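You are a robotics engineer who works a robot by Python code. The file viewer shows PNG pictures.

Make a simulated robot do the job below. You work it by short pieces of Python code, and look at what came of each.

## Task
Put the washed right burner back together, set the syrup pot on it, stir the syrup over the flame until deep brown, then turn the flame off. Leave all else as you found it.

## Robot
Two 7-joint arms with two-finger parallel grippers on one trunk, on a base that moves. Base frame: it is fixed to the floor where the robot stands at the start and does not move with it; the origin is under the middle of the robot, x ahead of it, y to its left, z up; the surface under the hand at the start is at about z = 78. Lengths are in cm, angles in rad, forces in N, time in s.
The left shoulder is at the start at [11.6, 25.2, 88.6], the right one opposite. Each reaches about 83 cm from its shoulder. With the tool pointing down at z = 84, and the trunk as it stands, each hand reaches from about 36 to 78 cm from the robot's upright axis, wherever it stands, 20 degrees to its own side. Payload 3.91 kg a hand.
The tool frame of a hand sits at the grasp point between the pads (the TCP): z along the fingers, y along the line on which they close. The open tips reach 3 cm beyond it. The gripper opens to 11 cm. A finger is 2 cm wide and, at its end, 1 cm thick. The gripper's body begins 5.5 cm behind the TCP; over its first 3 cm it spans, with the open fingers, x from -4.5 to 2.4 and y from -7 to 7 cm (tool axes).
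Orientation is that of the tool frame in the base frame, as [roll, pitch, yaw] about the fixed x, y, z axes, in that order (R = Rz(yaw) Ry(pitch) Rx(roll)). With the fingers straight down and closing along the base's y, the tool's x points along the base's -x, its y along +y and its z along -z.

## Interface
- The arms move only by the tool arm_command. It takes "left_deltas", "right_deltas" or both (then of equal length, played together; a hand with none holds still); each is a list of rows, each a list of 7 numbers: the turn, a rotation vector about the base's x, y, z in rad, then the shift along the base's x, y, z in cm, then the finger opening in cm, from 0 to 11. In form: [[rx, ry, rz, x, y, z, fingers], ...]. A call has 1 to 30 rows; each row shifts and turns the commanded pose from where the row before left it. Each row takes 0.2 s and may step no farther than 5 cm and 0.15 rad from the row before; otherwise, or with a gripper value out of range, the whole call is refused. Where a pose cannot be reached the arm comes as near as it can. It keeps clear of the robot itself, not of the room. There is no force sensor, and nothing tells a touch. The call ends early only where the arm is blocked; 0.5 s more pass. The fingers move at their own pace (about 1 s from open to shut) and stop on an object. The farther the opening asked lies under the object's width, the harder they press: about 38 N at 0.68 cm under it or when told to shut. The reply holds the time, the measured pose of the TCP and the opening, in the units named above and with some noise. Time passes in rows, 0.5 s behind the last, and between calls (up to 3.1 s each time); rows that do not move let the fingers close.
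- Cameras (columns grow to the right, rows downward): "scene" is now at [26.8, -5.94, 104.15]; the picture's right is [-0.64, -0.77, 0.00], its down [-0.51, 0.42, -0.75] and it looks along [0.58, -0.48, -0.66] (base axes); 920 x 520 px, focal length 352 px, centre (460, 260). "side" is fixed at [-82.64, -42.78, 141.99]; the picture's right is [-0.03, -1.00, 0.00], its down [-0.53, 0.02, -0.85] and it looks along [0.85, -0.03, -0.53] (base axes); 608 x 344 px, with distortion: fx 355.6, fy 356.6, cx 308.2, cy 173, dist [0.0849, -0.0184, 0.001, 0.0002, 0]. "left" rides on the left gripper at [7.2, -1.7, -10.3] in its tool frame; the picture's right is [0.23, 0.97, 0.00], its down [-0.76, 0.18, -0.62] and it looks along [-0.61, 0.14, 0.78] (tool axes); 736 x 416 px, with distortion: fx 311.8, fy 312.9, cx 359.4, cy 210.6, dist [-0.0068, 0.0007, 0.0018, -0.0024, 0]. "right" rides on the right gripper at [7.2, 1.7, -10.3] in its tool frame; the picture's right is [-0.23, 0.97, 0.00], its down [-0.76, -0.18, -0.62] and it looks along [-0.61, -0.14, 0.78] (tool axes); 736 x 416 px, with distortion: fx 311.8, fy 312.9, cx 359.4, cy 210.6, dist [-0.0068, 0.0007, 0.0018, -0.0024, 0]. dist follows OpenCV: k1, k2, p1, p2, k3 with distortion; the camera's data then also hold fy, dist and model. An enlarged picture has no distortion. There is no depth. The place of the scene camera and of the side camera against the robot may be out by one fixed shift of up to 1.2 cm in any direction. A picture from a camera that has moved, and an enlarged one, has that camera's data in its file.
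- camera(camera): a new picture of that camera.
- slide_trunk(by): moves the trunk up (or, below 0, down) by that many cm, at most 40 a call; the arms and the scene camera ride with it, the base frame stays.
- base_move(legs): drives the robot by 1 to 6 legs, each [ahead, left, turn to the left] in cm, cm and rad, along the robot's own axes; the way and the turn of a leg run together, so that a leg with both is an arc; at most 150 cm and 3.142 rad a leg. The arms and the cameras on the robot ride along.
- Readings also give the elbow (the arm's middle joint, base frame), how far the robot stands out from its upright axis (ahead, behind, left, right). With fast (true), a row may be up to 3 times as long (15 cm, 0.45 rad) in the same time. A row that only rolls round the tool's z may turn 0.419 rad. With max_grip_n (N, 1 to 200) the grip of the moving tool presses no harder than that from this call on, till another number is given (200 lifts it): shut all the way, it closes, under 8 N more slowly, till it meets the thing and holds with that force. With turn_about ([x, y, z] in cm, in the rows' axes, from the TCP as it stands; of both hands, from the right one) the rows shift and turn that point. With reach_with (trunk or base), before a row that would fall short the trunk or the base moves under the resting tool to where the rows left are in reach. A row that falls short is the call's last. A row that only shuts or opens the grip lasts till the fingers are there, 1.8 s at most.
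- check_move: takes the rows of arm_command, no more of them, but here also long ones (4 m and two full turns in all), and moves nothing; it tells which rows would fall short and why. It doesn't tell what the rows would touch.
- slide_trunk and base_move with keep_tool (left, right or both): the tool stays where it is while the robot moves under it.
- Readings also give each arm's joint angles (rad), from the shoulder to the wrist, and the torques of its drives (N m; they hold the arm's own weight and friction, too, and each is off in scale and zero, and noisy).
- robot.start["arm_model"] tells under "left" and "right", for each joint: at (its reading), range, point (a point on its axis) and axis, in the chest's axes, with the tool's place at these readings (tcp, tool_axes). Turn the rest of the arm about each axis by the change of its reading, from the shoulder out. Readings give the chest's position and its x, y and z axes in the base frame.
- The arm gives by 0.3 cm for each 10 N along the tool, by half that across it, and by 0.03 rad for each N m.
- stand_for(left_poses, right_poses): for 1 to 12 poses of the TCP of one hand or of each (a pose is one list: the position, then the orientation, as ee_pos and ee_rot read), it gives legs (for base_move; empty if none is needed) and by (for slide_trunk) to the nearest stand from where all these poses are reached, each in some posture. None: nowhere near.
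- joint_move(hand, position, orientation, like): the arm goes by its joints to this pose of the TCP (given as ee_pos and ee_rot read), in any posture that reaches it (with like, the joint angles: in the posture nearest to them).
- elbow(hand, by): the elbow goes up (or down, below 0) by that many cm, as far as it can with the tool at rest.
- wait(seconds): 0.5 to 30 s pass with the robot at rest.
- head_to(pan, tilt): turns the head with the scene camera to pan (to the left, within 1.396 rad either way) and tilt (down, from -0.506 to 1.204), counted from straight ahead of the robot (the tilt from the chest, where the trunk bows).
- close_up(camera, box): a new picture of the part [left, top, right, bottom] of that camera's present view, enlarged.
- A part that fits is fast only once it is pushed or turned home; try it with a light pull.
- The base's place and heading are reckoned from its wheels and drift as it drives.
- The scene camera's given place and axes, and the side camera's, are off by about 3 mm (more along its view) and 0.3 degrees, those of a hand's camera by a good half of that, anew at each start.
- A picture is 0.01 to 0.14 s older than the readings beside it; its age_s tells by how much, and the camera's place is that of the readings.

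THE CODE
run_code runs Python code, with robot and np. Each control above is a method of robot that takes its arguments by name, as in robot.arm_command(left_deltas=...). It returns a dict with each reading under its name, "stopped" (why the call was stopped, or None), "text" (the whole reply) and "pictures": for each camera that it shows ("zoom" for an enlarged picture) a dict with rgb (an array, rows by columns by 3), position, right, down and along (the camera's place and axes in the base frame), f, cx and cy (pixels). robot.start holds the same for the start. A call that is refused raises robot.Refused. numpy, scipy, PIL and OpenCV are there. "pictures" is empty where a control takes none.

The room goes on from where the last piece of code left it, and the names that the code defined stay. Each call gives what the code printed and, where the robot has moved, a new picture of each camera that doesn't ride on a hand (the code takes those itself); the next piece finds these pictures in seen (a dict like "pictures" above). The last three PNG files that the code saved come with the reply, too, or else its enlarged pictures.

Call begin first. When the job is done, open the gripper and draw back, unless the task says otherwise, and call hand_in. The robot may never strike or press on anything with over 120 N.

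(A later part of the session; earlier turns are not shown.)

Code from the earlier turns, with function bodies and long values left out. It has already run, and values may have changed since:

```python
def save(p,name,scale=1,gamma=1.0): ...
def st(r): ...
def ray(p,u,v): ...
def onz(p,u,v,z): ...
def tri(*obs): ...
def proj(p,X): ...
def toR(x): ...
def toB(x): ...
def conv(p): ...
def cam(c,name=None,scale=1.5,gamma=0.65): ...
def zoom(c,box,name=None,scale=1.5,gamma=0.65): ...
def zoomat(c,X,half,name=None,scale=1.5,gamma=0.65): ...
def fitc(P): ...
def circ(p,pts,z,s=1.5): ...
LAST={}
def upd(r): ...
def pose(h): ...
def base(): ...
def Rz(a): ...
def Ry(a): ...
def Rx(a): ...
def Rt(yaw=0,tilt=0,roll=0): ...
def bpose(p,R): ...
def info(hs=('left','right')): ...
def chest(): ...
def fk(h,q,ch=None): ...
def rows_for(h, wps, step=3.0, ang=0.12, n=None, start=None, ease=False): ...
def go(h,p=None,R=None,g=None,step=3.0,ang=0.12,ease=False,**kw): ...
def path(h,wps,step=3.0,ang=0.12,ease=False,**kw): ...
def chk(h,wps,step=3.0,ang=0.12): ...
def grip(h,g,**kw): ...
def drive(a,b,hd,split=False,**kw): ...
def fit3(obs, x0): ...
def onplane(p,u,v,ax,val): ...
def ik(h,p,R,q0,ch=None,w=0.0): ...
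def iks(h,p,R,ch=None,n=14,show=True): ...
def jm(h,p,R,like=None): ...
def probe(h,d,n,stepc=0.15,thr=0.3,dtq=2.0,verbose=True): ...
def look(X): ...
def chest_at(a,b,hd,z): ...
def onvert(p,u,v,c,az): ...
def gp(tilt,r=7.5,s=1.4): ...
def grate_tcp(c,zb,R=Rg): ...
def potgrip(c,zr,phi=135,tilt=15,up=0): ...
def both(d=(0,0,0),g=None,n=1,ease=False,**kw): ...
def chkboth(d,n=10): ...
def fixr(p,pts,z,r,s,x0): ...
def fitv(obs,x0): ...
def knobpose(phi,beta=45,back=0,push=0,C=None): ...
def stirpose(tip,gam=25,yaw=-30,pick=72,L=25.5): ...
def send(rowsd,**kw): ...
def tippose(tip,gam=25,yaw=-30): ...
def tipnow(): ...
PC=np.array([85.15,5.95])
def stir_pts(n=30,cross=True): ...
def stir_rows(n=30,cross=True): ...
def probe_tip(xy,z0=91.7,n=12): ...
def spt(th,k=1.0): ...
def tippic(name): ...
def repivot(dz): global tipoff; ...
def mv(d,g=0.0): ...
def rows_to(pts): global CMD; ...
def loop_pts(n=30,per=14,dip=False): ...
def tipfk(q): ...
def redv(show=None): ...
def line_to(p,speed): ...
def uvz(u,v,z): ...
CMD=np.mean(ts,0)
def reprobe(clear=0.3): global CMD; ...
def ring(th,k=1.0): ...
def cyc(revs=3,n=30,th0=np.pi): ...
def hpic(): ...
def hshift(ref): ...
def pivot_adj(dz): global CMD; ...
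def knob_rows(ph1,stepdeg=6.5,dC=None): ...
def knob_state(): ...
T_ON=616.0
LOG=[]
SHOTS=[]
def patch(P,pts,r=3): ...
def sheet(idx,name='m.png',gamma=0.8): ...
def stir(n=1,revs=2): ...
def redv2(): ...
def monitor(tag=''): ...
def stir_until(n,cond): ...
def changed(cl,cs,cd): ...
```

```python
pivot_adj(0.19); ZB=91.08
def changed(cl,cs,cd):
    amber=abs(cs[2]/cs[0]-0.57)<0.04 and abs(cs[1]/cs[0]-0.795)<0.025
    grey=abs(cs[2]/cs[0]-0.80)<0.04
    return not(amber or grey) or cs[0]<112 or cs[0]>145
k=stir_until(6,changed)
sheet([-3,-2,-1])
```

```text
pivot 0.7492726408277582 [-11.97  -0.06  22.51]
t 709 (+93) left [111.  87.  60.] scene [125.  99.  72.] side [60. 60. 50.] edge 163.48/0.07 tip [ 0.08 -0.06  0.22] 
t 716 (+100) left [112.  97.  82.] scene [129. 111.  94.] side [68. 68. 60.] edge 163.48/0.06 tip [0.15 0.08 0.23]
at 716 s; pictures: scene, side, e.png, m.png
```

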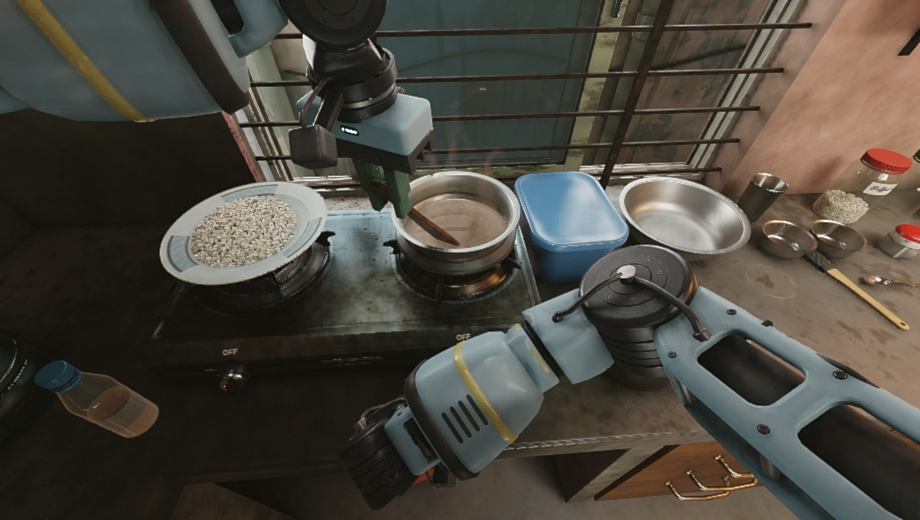

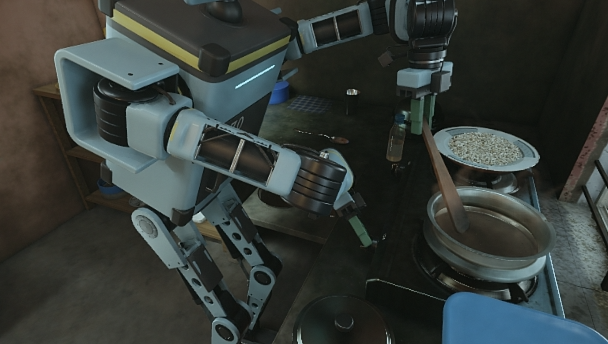

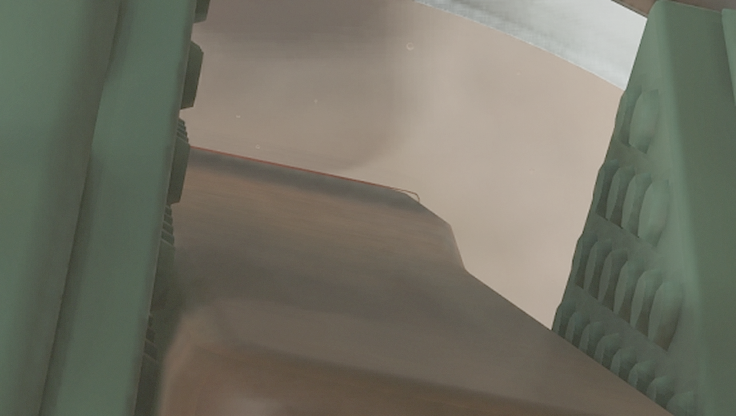

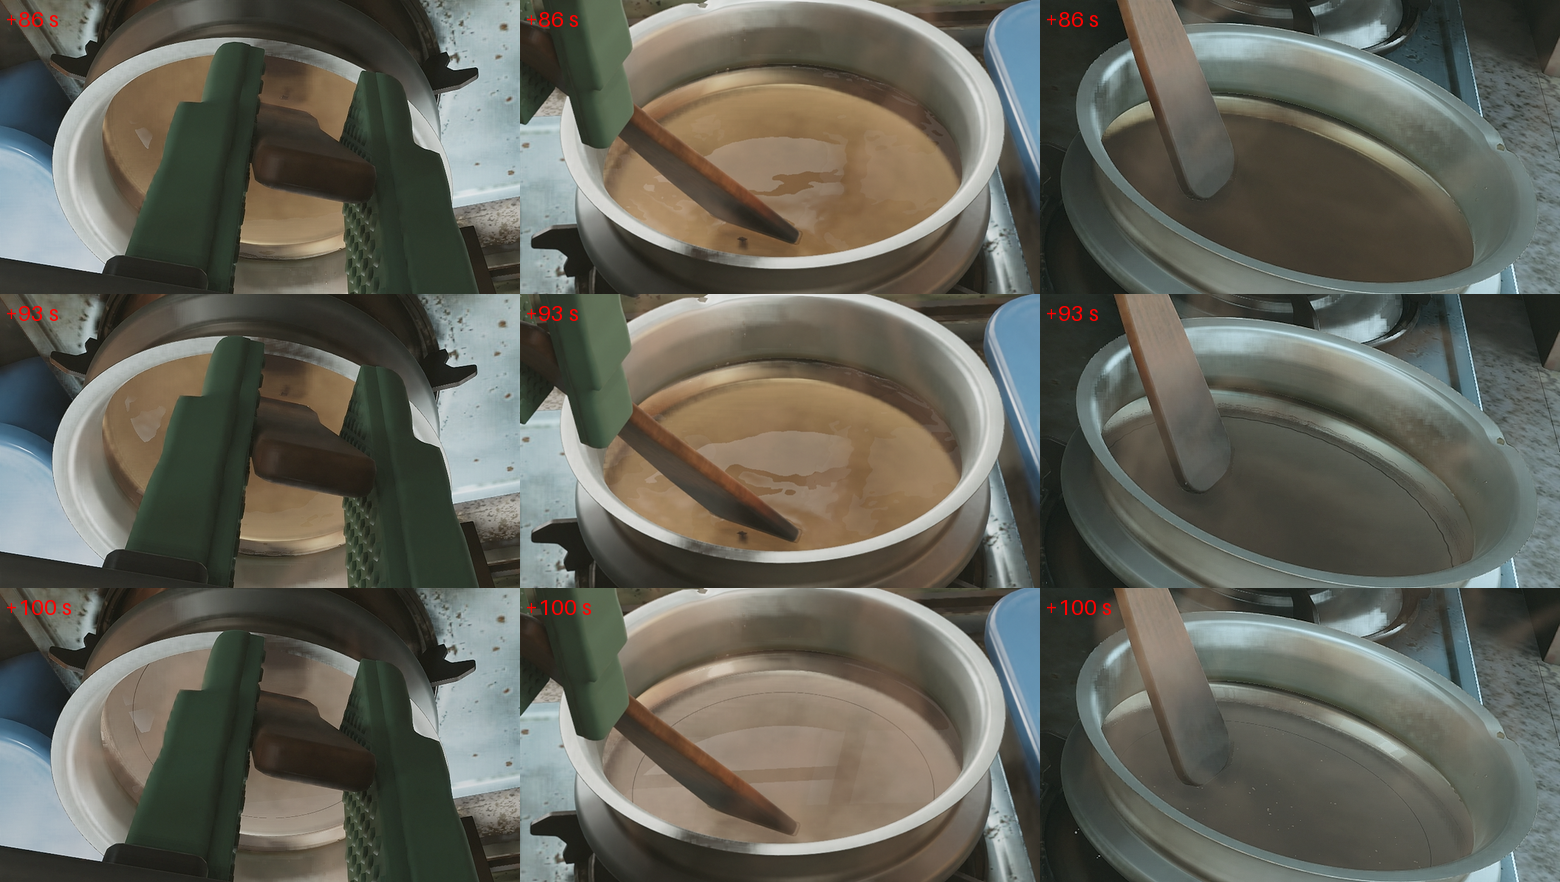

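```python
stir(2)
sheet([-2,-1])
Z2=zoom('scene',[380,165,530,250],'z2.png',1.2,0.8)
```

```text
t 722 (+106) left [104.  80.  55.] scene [132. 104.  76.] side [50. 42. 30.] edge 163.80/0.05 tip [ 0.1  -0.09  0.02] 
t 729 (+113) left [108.  96.  82.] scene [133. 114.  97.] side [86. 83. 72.] edge 164.35/0.05 tip [ 0.15 -0.06  0.1 ]
at 729 s; pictures: scene, side, e.png, m.png, z2.png
```

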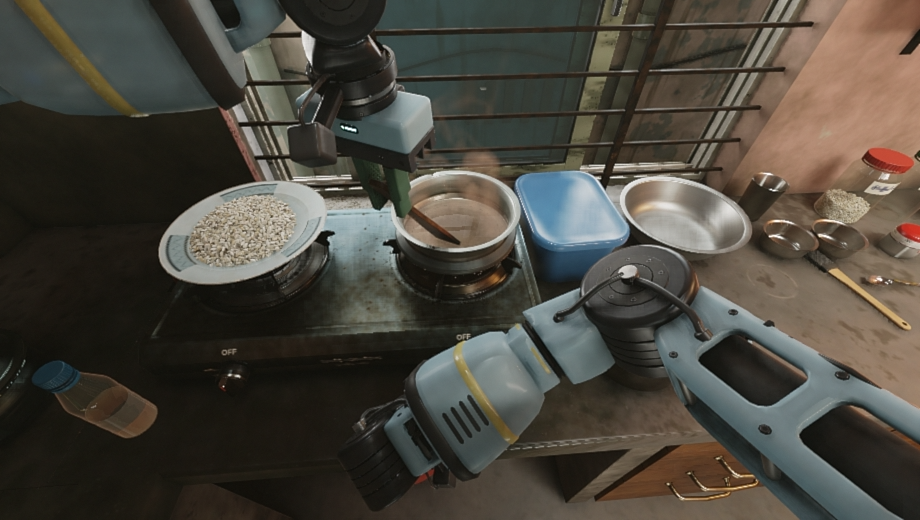

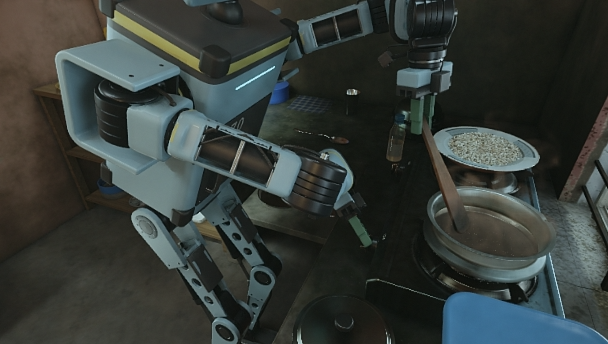

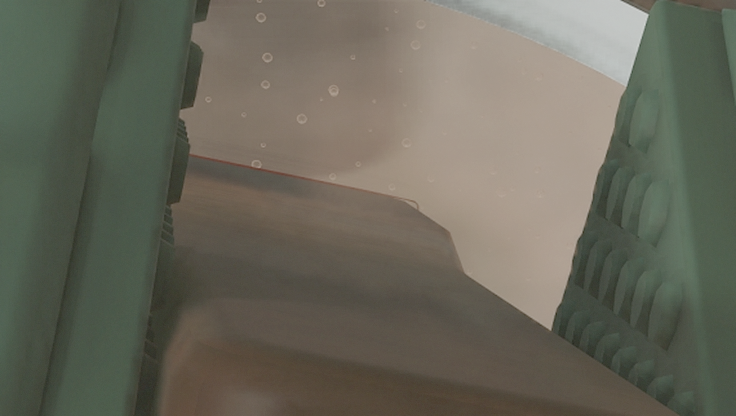

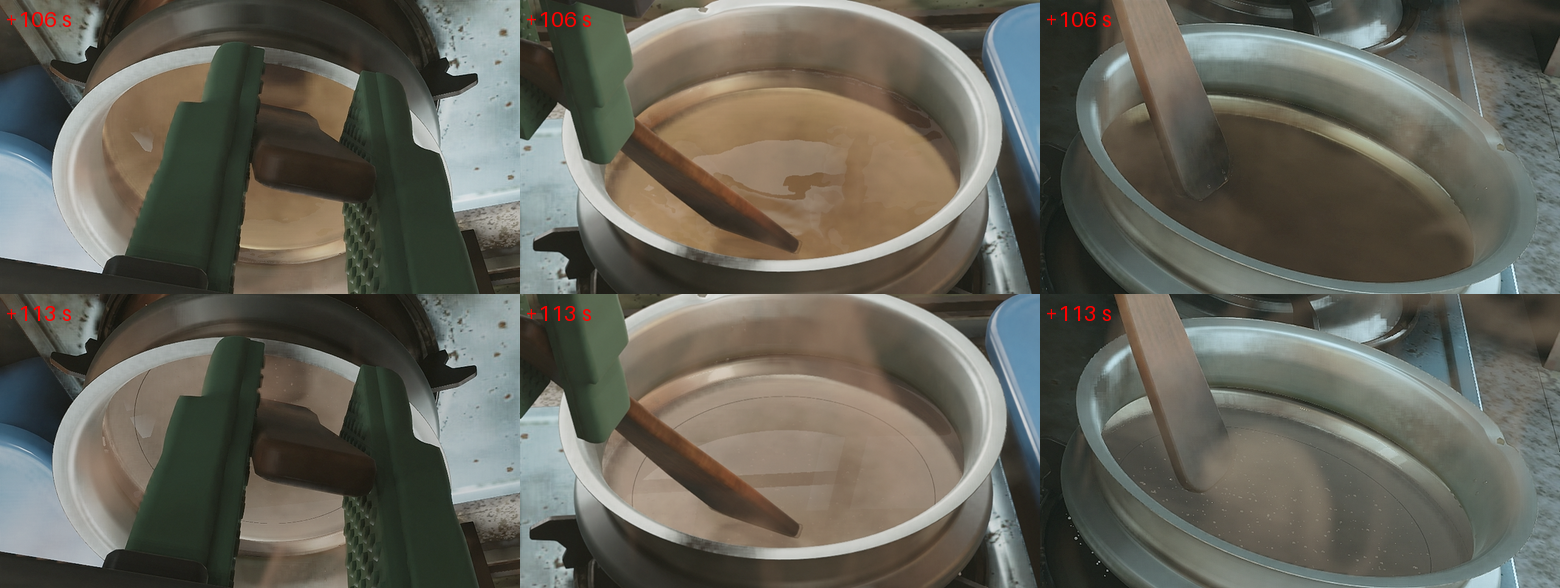

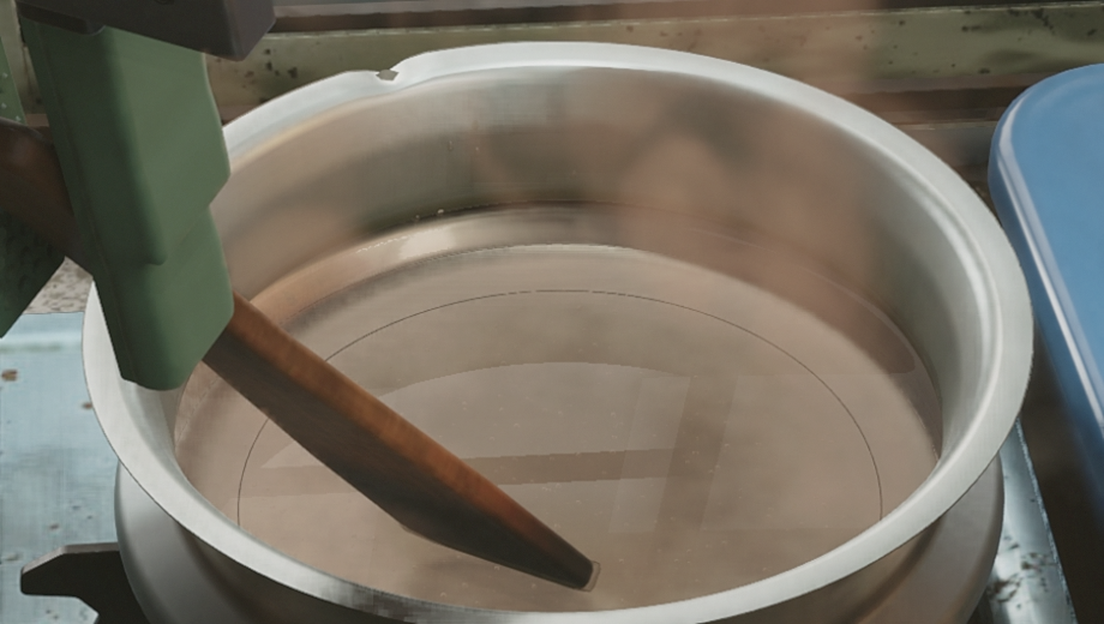

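```python
k=stir_until(3,lambda cl,cs,cd: cs[0]<112)
sheet([-3,-2,-1])
Z2=zoom('scene',[380,165,530,250],'z2.png',1.2,0.8)
```

```text
t 736 (+120) left [92. 79. 66.] scene [130. 112.  94.] side [91. 82. 68.] edge 165.87/0.04 tip [ 0.16 -0.1   0.08] 
t 742 (+126) left [113.  96.  80.] scene [134. 114.  95.] side [82. 78. 66.] edge 166.09/0.04 tip [ 0.06 -0.05  0.13] 
t 749 (+133) left [127. 108.  92.] scene [132. 110.  91.] side [66. 66. 58.] edge 166.09/0.05 tip [ 0.12 -0.05  0.07]
at 749 s; pictures: scene, side, e.png, m.png, z2.png
```

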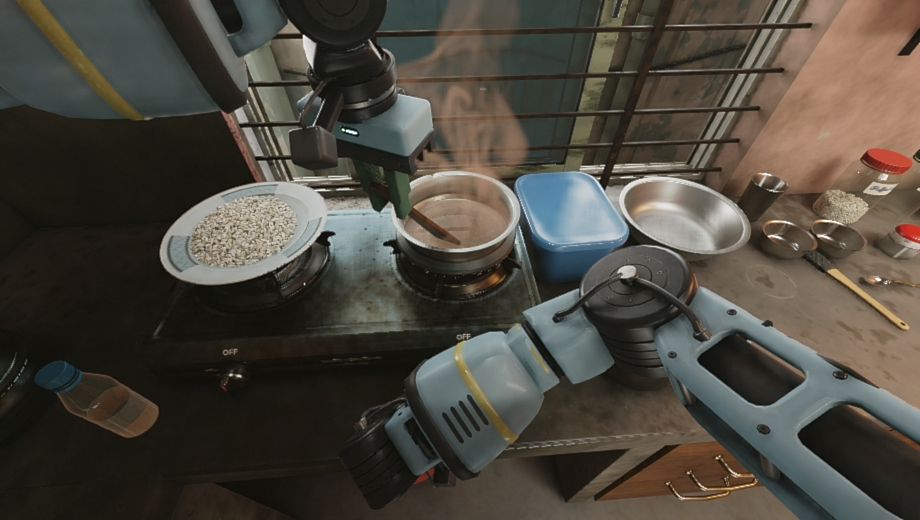

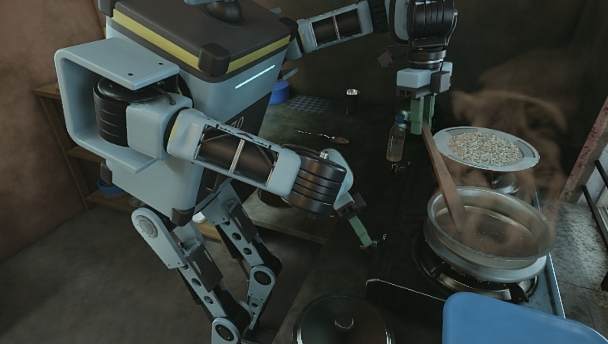

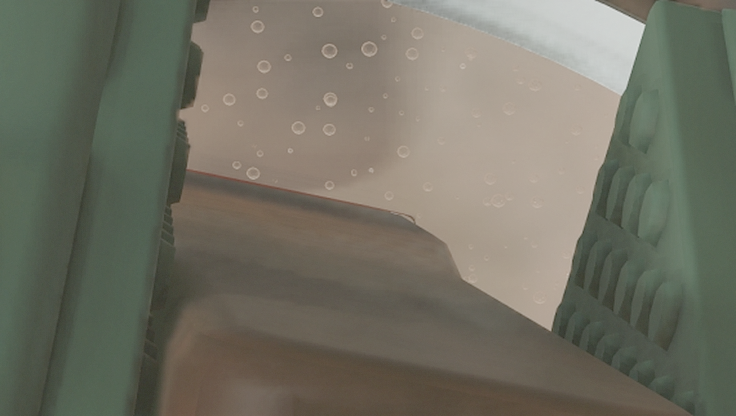

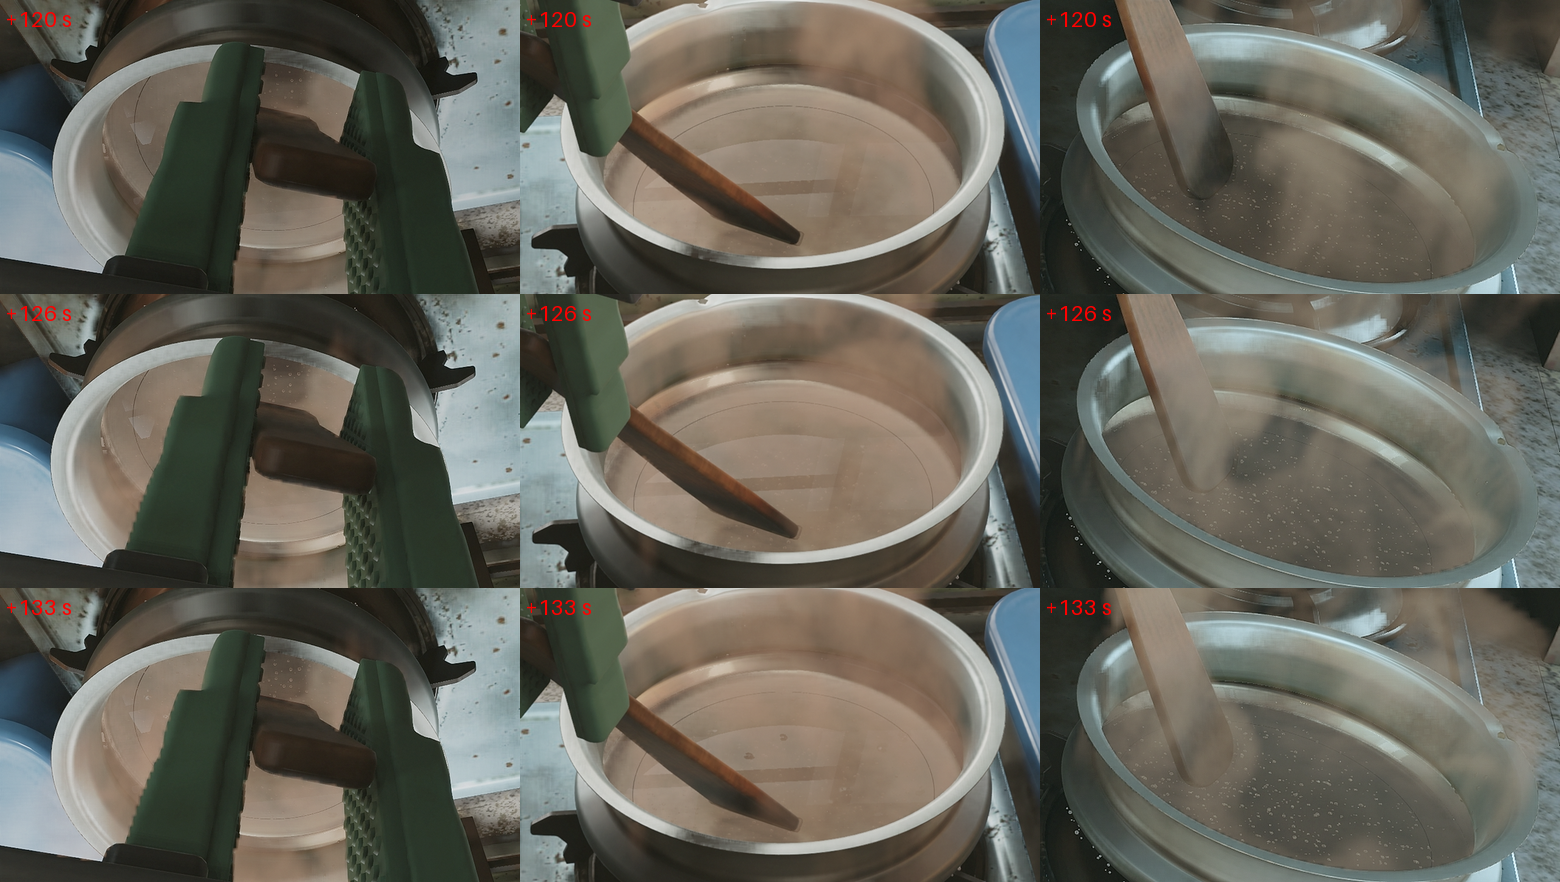

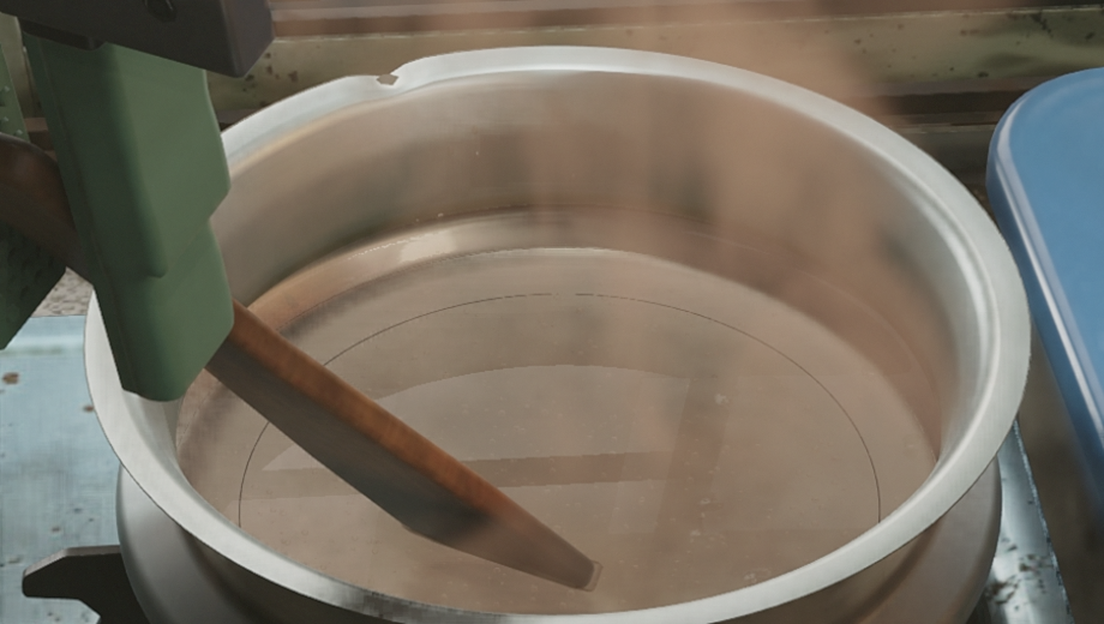

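```python
pivot_adj(0.15); ZB=91.03
k=stir_until(3,lambda cl,cs,cd: cs[0]<112)
sheet([-3,-2,-1])
Z2=zoom('scene',[380,165,530,250],'z2.png',1.2,0.8)
```

```text
pivot 0.5806346931511627 [-12.19  -0.06  22.39]
t 755 (+139) left [103.  90.  76.] scene [122. 106.  88.] side [80. 72. 59.] edge 166.09/0.05 tip [ 0.2  -0.01  0.16] 
t 762 (+146) left [94. 76. 60.] scene [110.  86.  66.] side [71. 66. 56.] edge 168.48/0.02 tip [-0.05  0.03  0.26]
at 762 s; pictures: scene, side, e.png, m.png, z2.png
```

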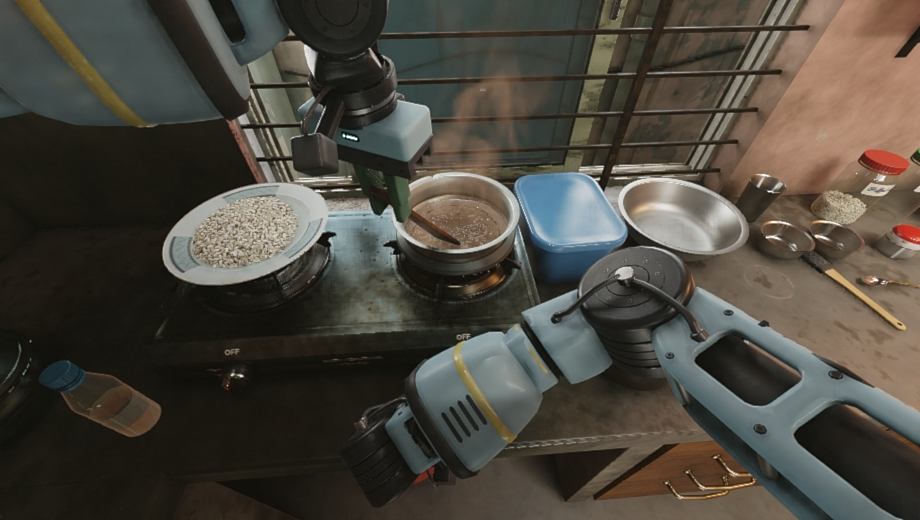

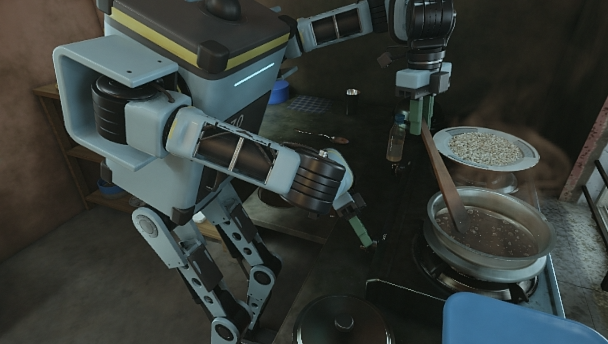

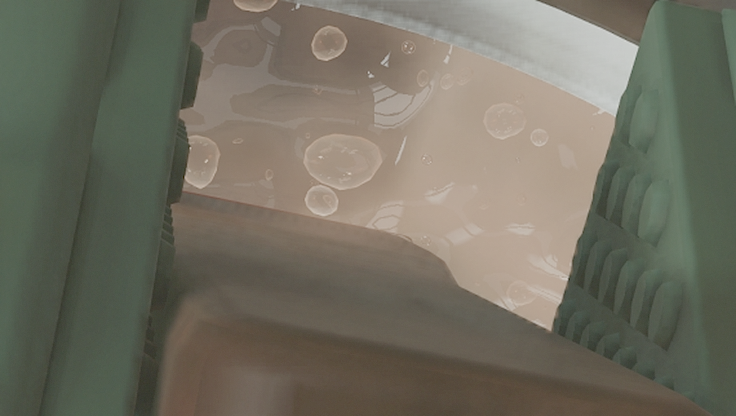

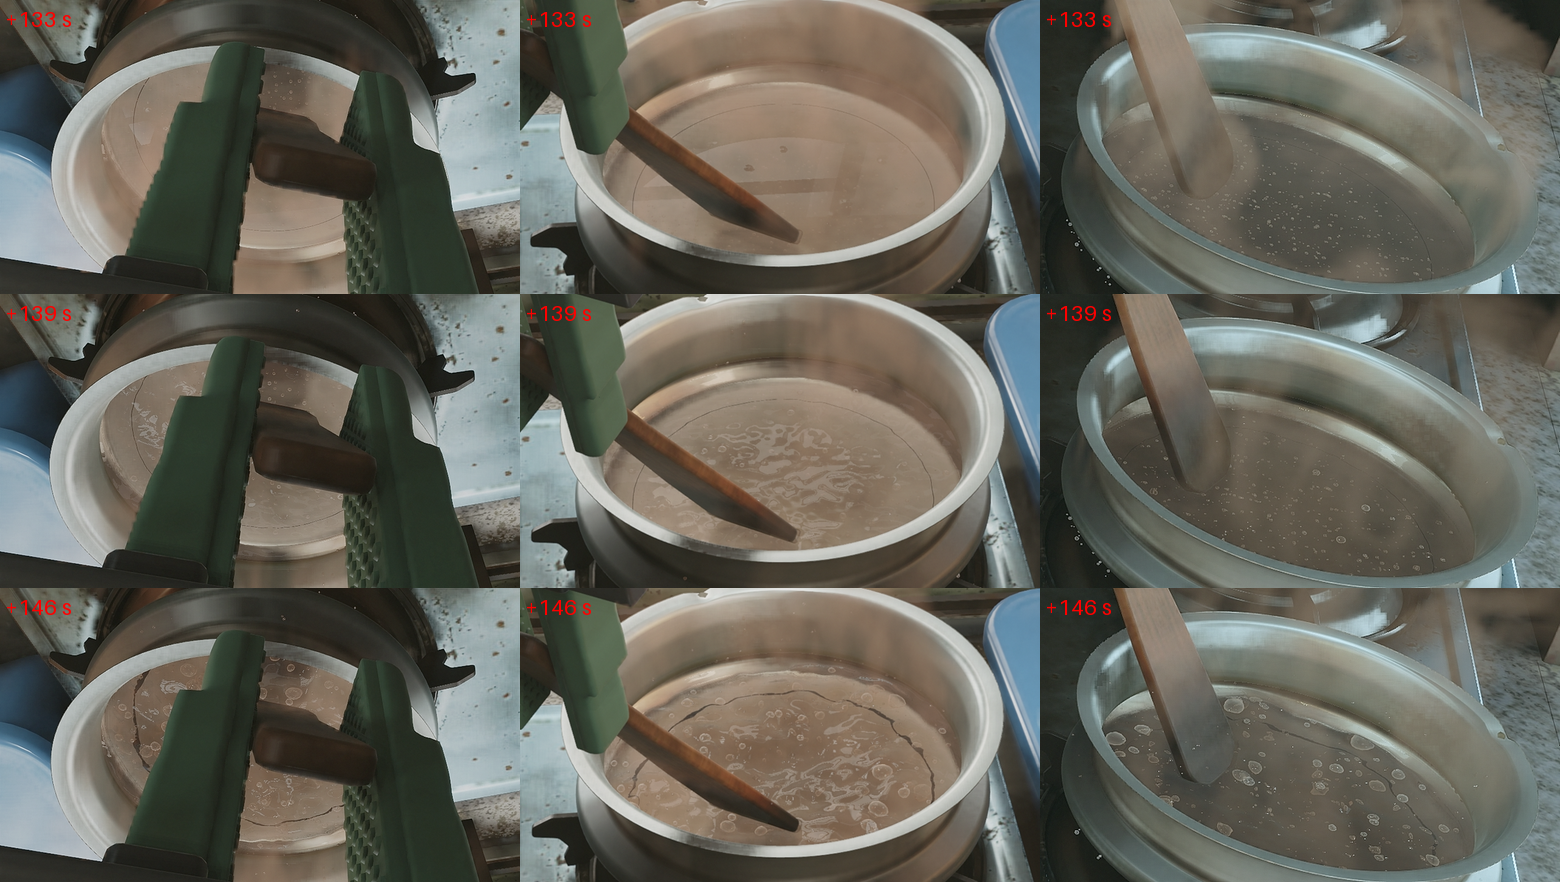

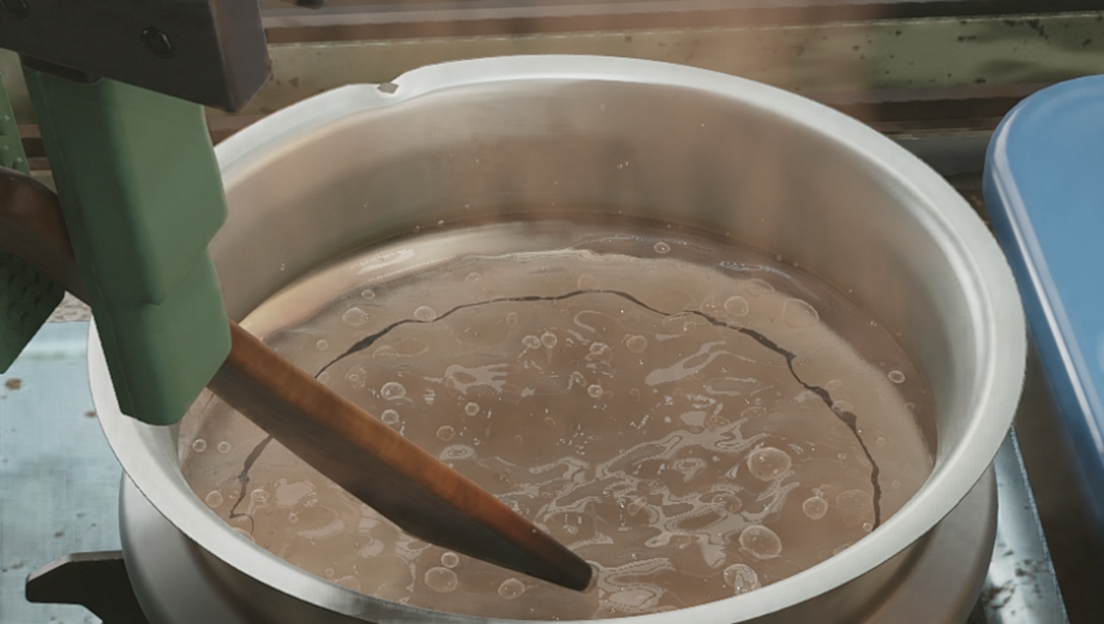

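```python
pivot_adj(0.13); ZB=91.1
stir(1)
sheet([-2,-1])
Z2=zoom('scene',[380,165,530,250],'z2.png',1.2,1.0)
```

```text
pivot 0.49619203166143766 [-12.39  -0.06  22.28]
t 768 (+152) left [85. 64. 48.] scene [110.  82.  62.] side [76. 68. 56.] edge 148.37/0.02 tip [ 0.07 -0.01  0.13]
at 768 s; pictures: scene, side, e.png, m.png, z2.png
```

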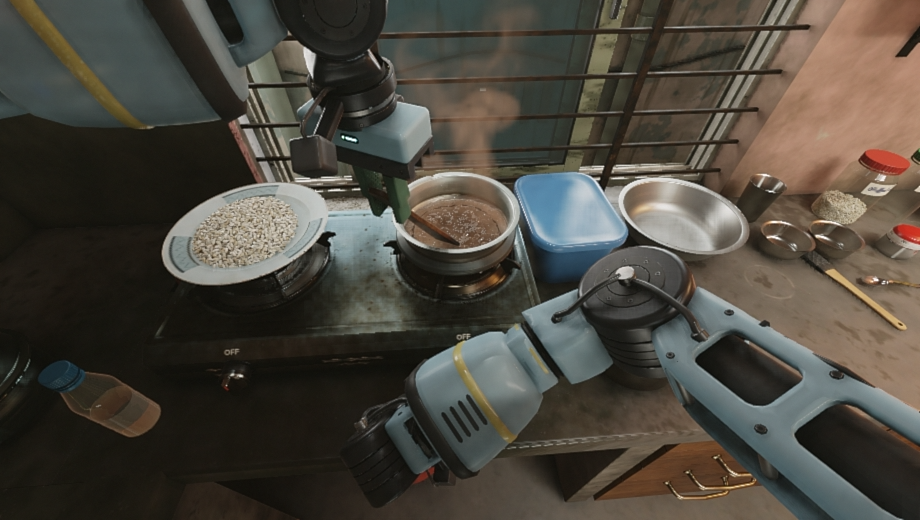

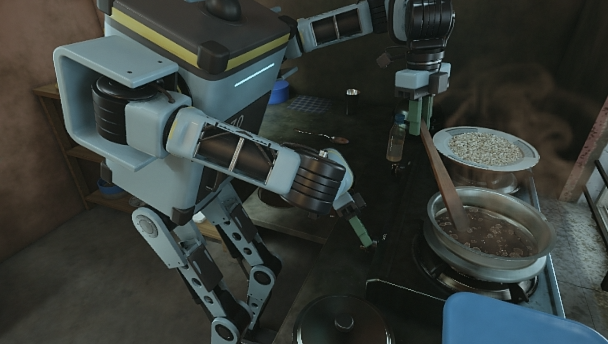

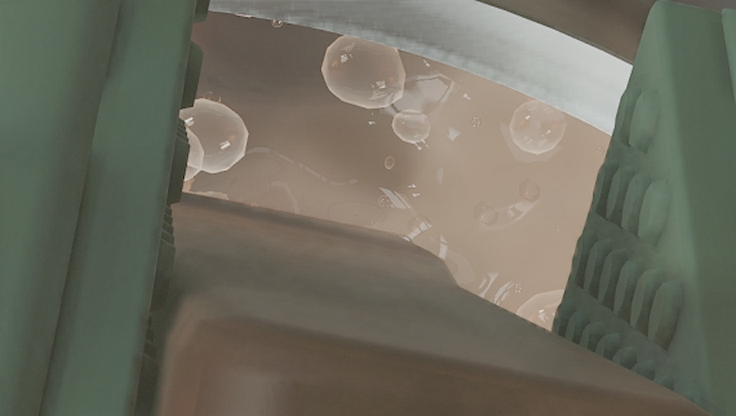

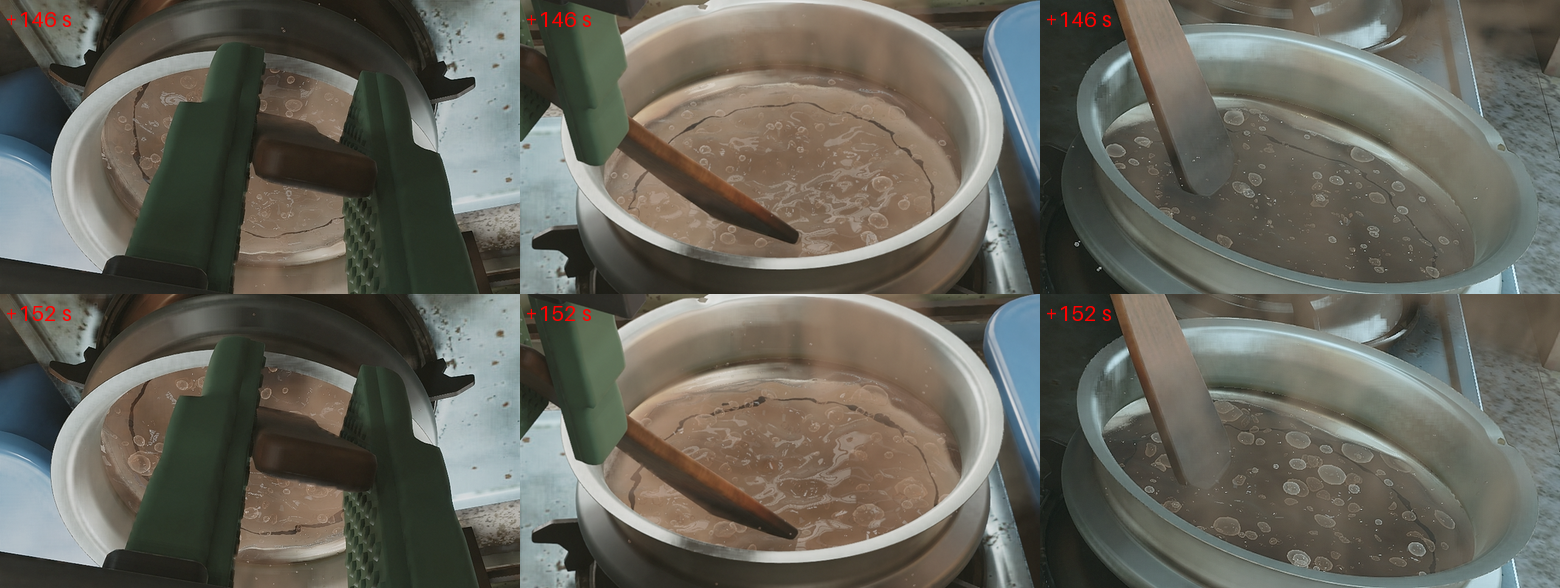

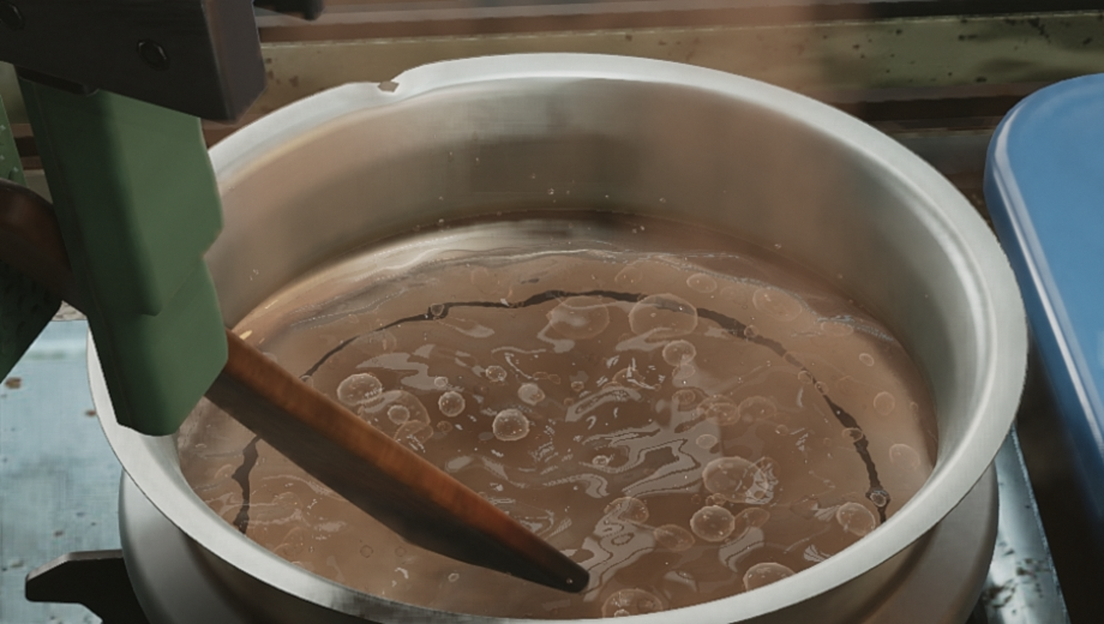

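```python
def colstat(rgb):
    H,W=rgb.shape[:2]; a=rgb[int(.48*H):int(.72*H),int(.52*W):int(.76*W)].reshape(-1,3).astype(float)
    l=a.sum(1); o=np.argsort(l); n=len(o)
    return a[o[int(.1*n):int(.35*n)]].mean(0), np.median(a,0)
def report(k=6):
    for t,L_,S_,D_ in SHOTS[-k:]:
        lo,md=colstat(S_); print('+%.0f'%(t-T_ON),'dark part',lo.round(),'median',md.round(),'G/R %.3f B/R %.3f'%(lo[1]/lo[0],lo[2]/lo[0]))
stir(1); report(10)
sheet([-2,-1],gamma=1.0)
Z2=zoom('scene',[380,165,530,250],'z2.png',1.2,1.0)
```

```text
t 774 (+158) left [92. 70. 54.] scene [116.  88.  68.] side [88. 80. 66.] edge 168.37/0.03 tip [0.11 0.05 0.16] 
+100 dark part [118.  99.  80.] median [129. 110.  92.] G/R 0.834 B/R 0.674
+106 dark part [118.  89.  60.] median [127. 101.  72.] G/R 0.751 B/R 0.511
+113 dark part [119.  99.  81.] median [128. 110.  92.] G/R 0.838 B/R 0.681
+120 dark part [118.  99.  80.] median [125. 109.  91.] G/R 0.839 B/R 0.680
+126 dark part [124. 102.  83.] median [130. 110.  91.] G/R 0.824 B/R 0.665
+133 dark part [121.  99.  79.] median [128. 107.  89.] G/R 0.819 B/R 0.657
+139 dark part [114.  93.  74.] median [120. 102.  83.] G/R 0.821 B/R 0.653
+146 dark part [105.  83.  64.] median [113.  91.  72.] G/R 0.790 B/R 0.610
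+152 dark part [99. 74. 56.] median [108.  83.  64.] G/R 0.753 B/R 0.566
+158 dark part [95. 68. 49.] median [107.  79.  59.] G/R 0.715 B/R 0.516
at 775 s; pictures: scene, side, e.png, m.png, z2.png
```

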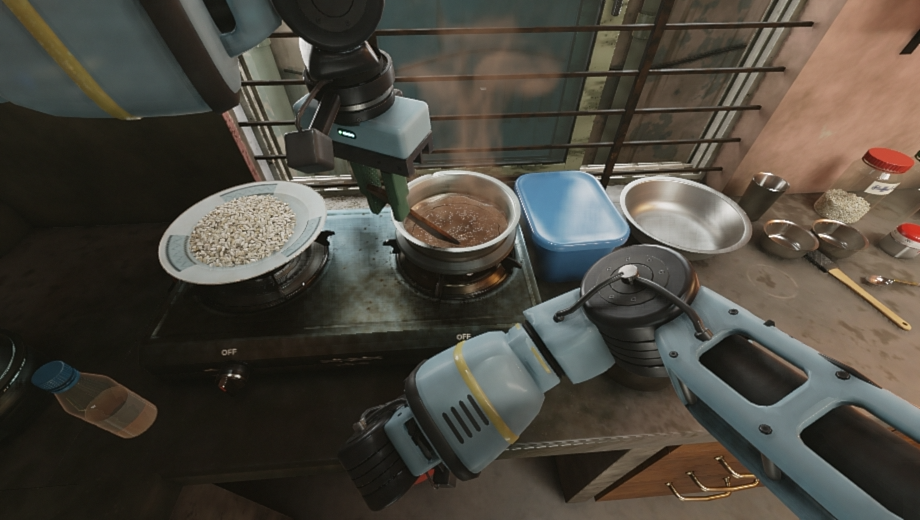

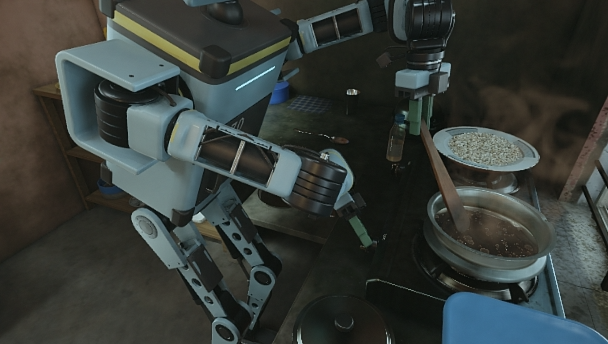

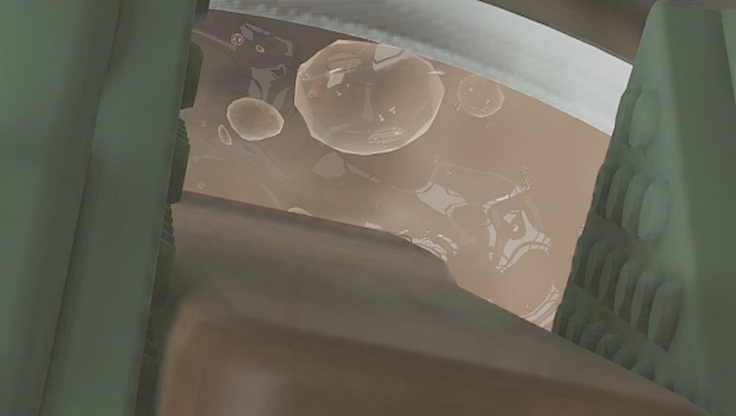

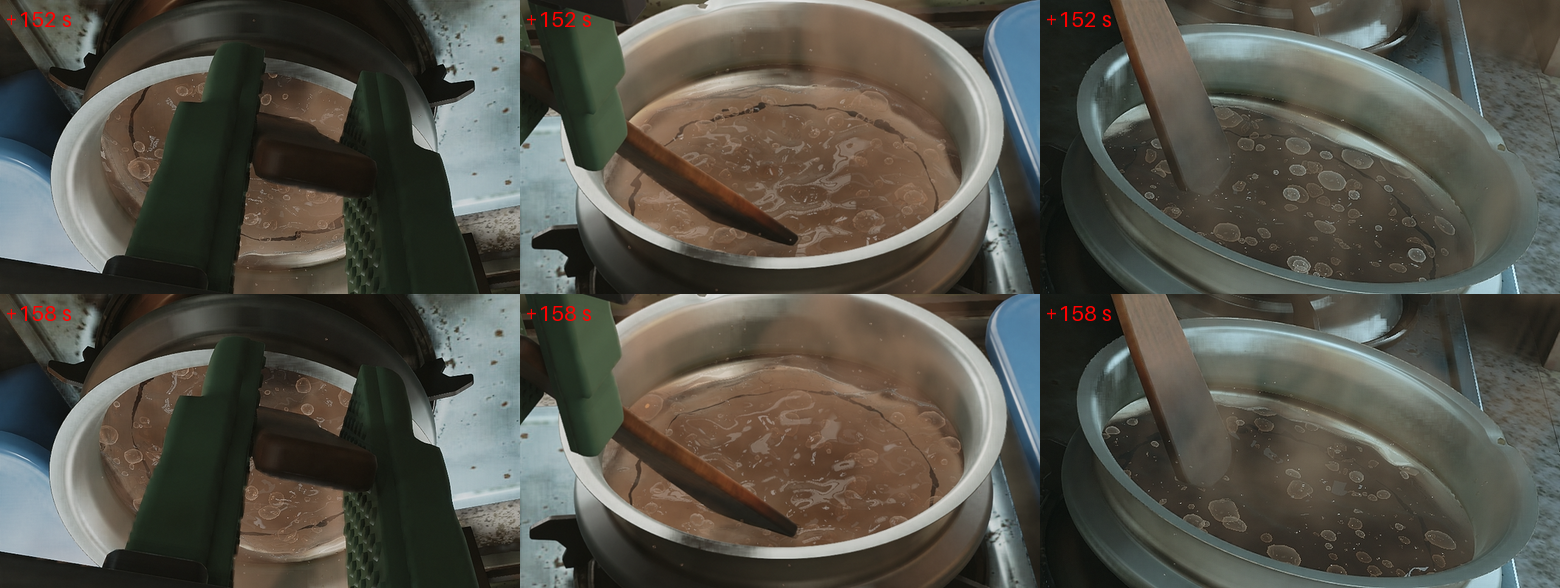

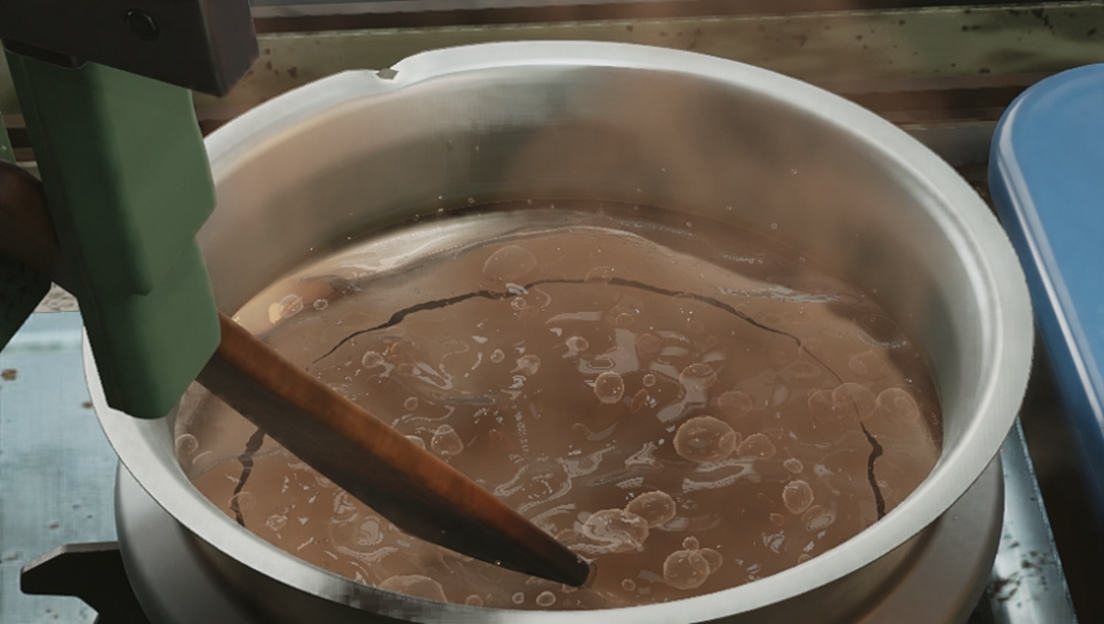

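```python
stir(1); report(6)
sheet([-2,-1],gamma=1.0)
Z2=zoom('scene',[380,165,530,250],'z2.png',1.2,1.0); print(colstat(zoom('scene',[380,175,530,260])['rgb']))
```

```text
t 781 (+165) left [91. 66. 50.] scene [94. 65. 46.] side [60. 52. 43.] edge 168.37/0.03 tip [0.08 0.04 0.16] 
+133 dark part [121.  99.  79.] median [128. 107.  89.] G/R 0.819 B/R 0.657
+139 dark part [114.  93.  74.] median [120. 102.  83.] G/R 0.821 B/R 0.653
+146 dark part [105.  83.  64.] median [113.  91.  72.] G/R 0.790 B/R 0.610
+152 dark part [99. 74. 56.] median [108.  83.  64.] G/R 0.753 B/R 0.566
+158 dark part [95. 68. 49.] median [107.  79.  59.] G/R 0.715 B/R 0.516
+165 dark part [93. 64. 46.] median [103.  73.  53.] G/R 0.695 B/R 0.497
(array([92.57, 63.97, 45.42]), array([101.,  72.,  53.]))
at 781 s; pictures: scene, side, e.png, m.png, z2.png
```

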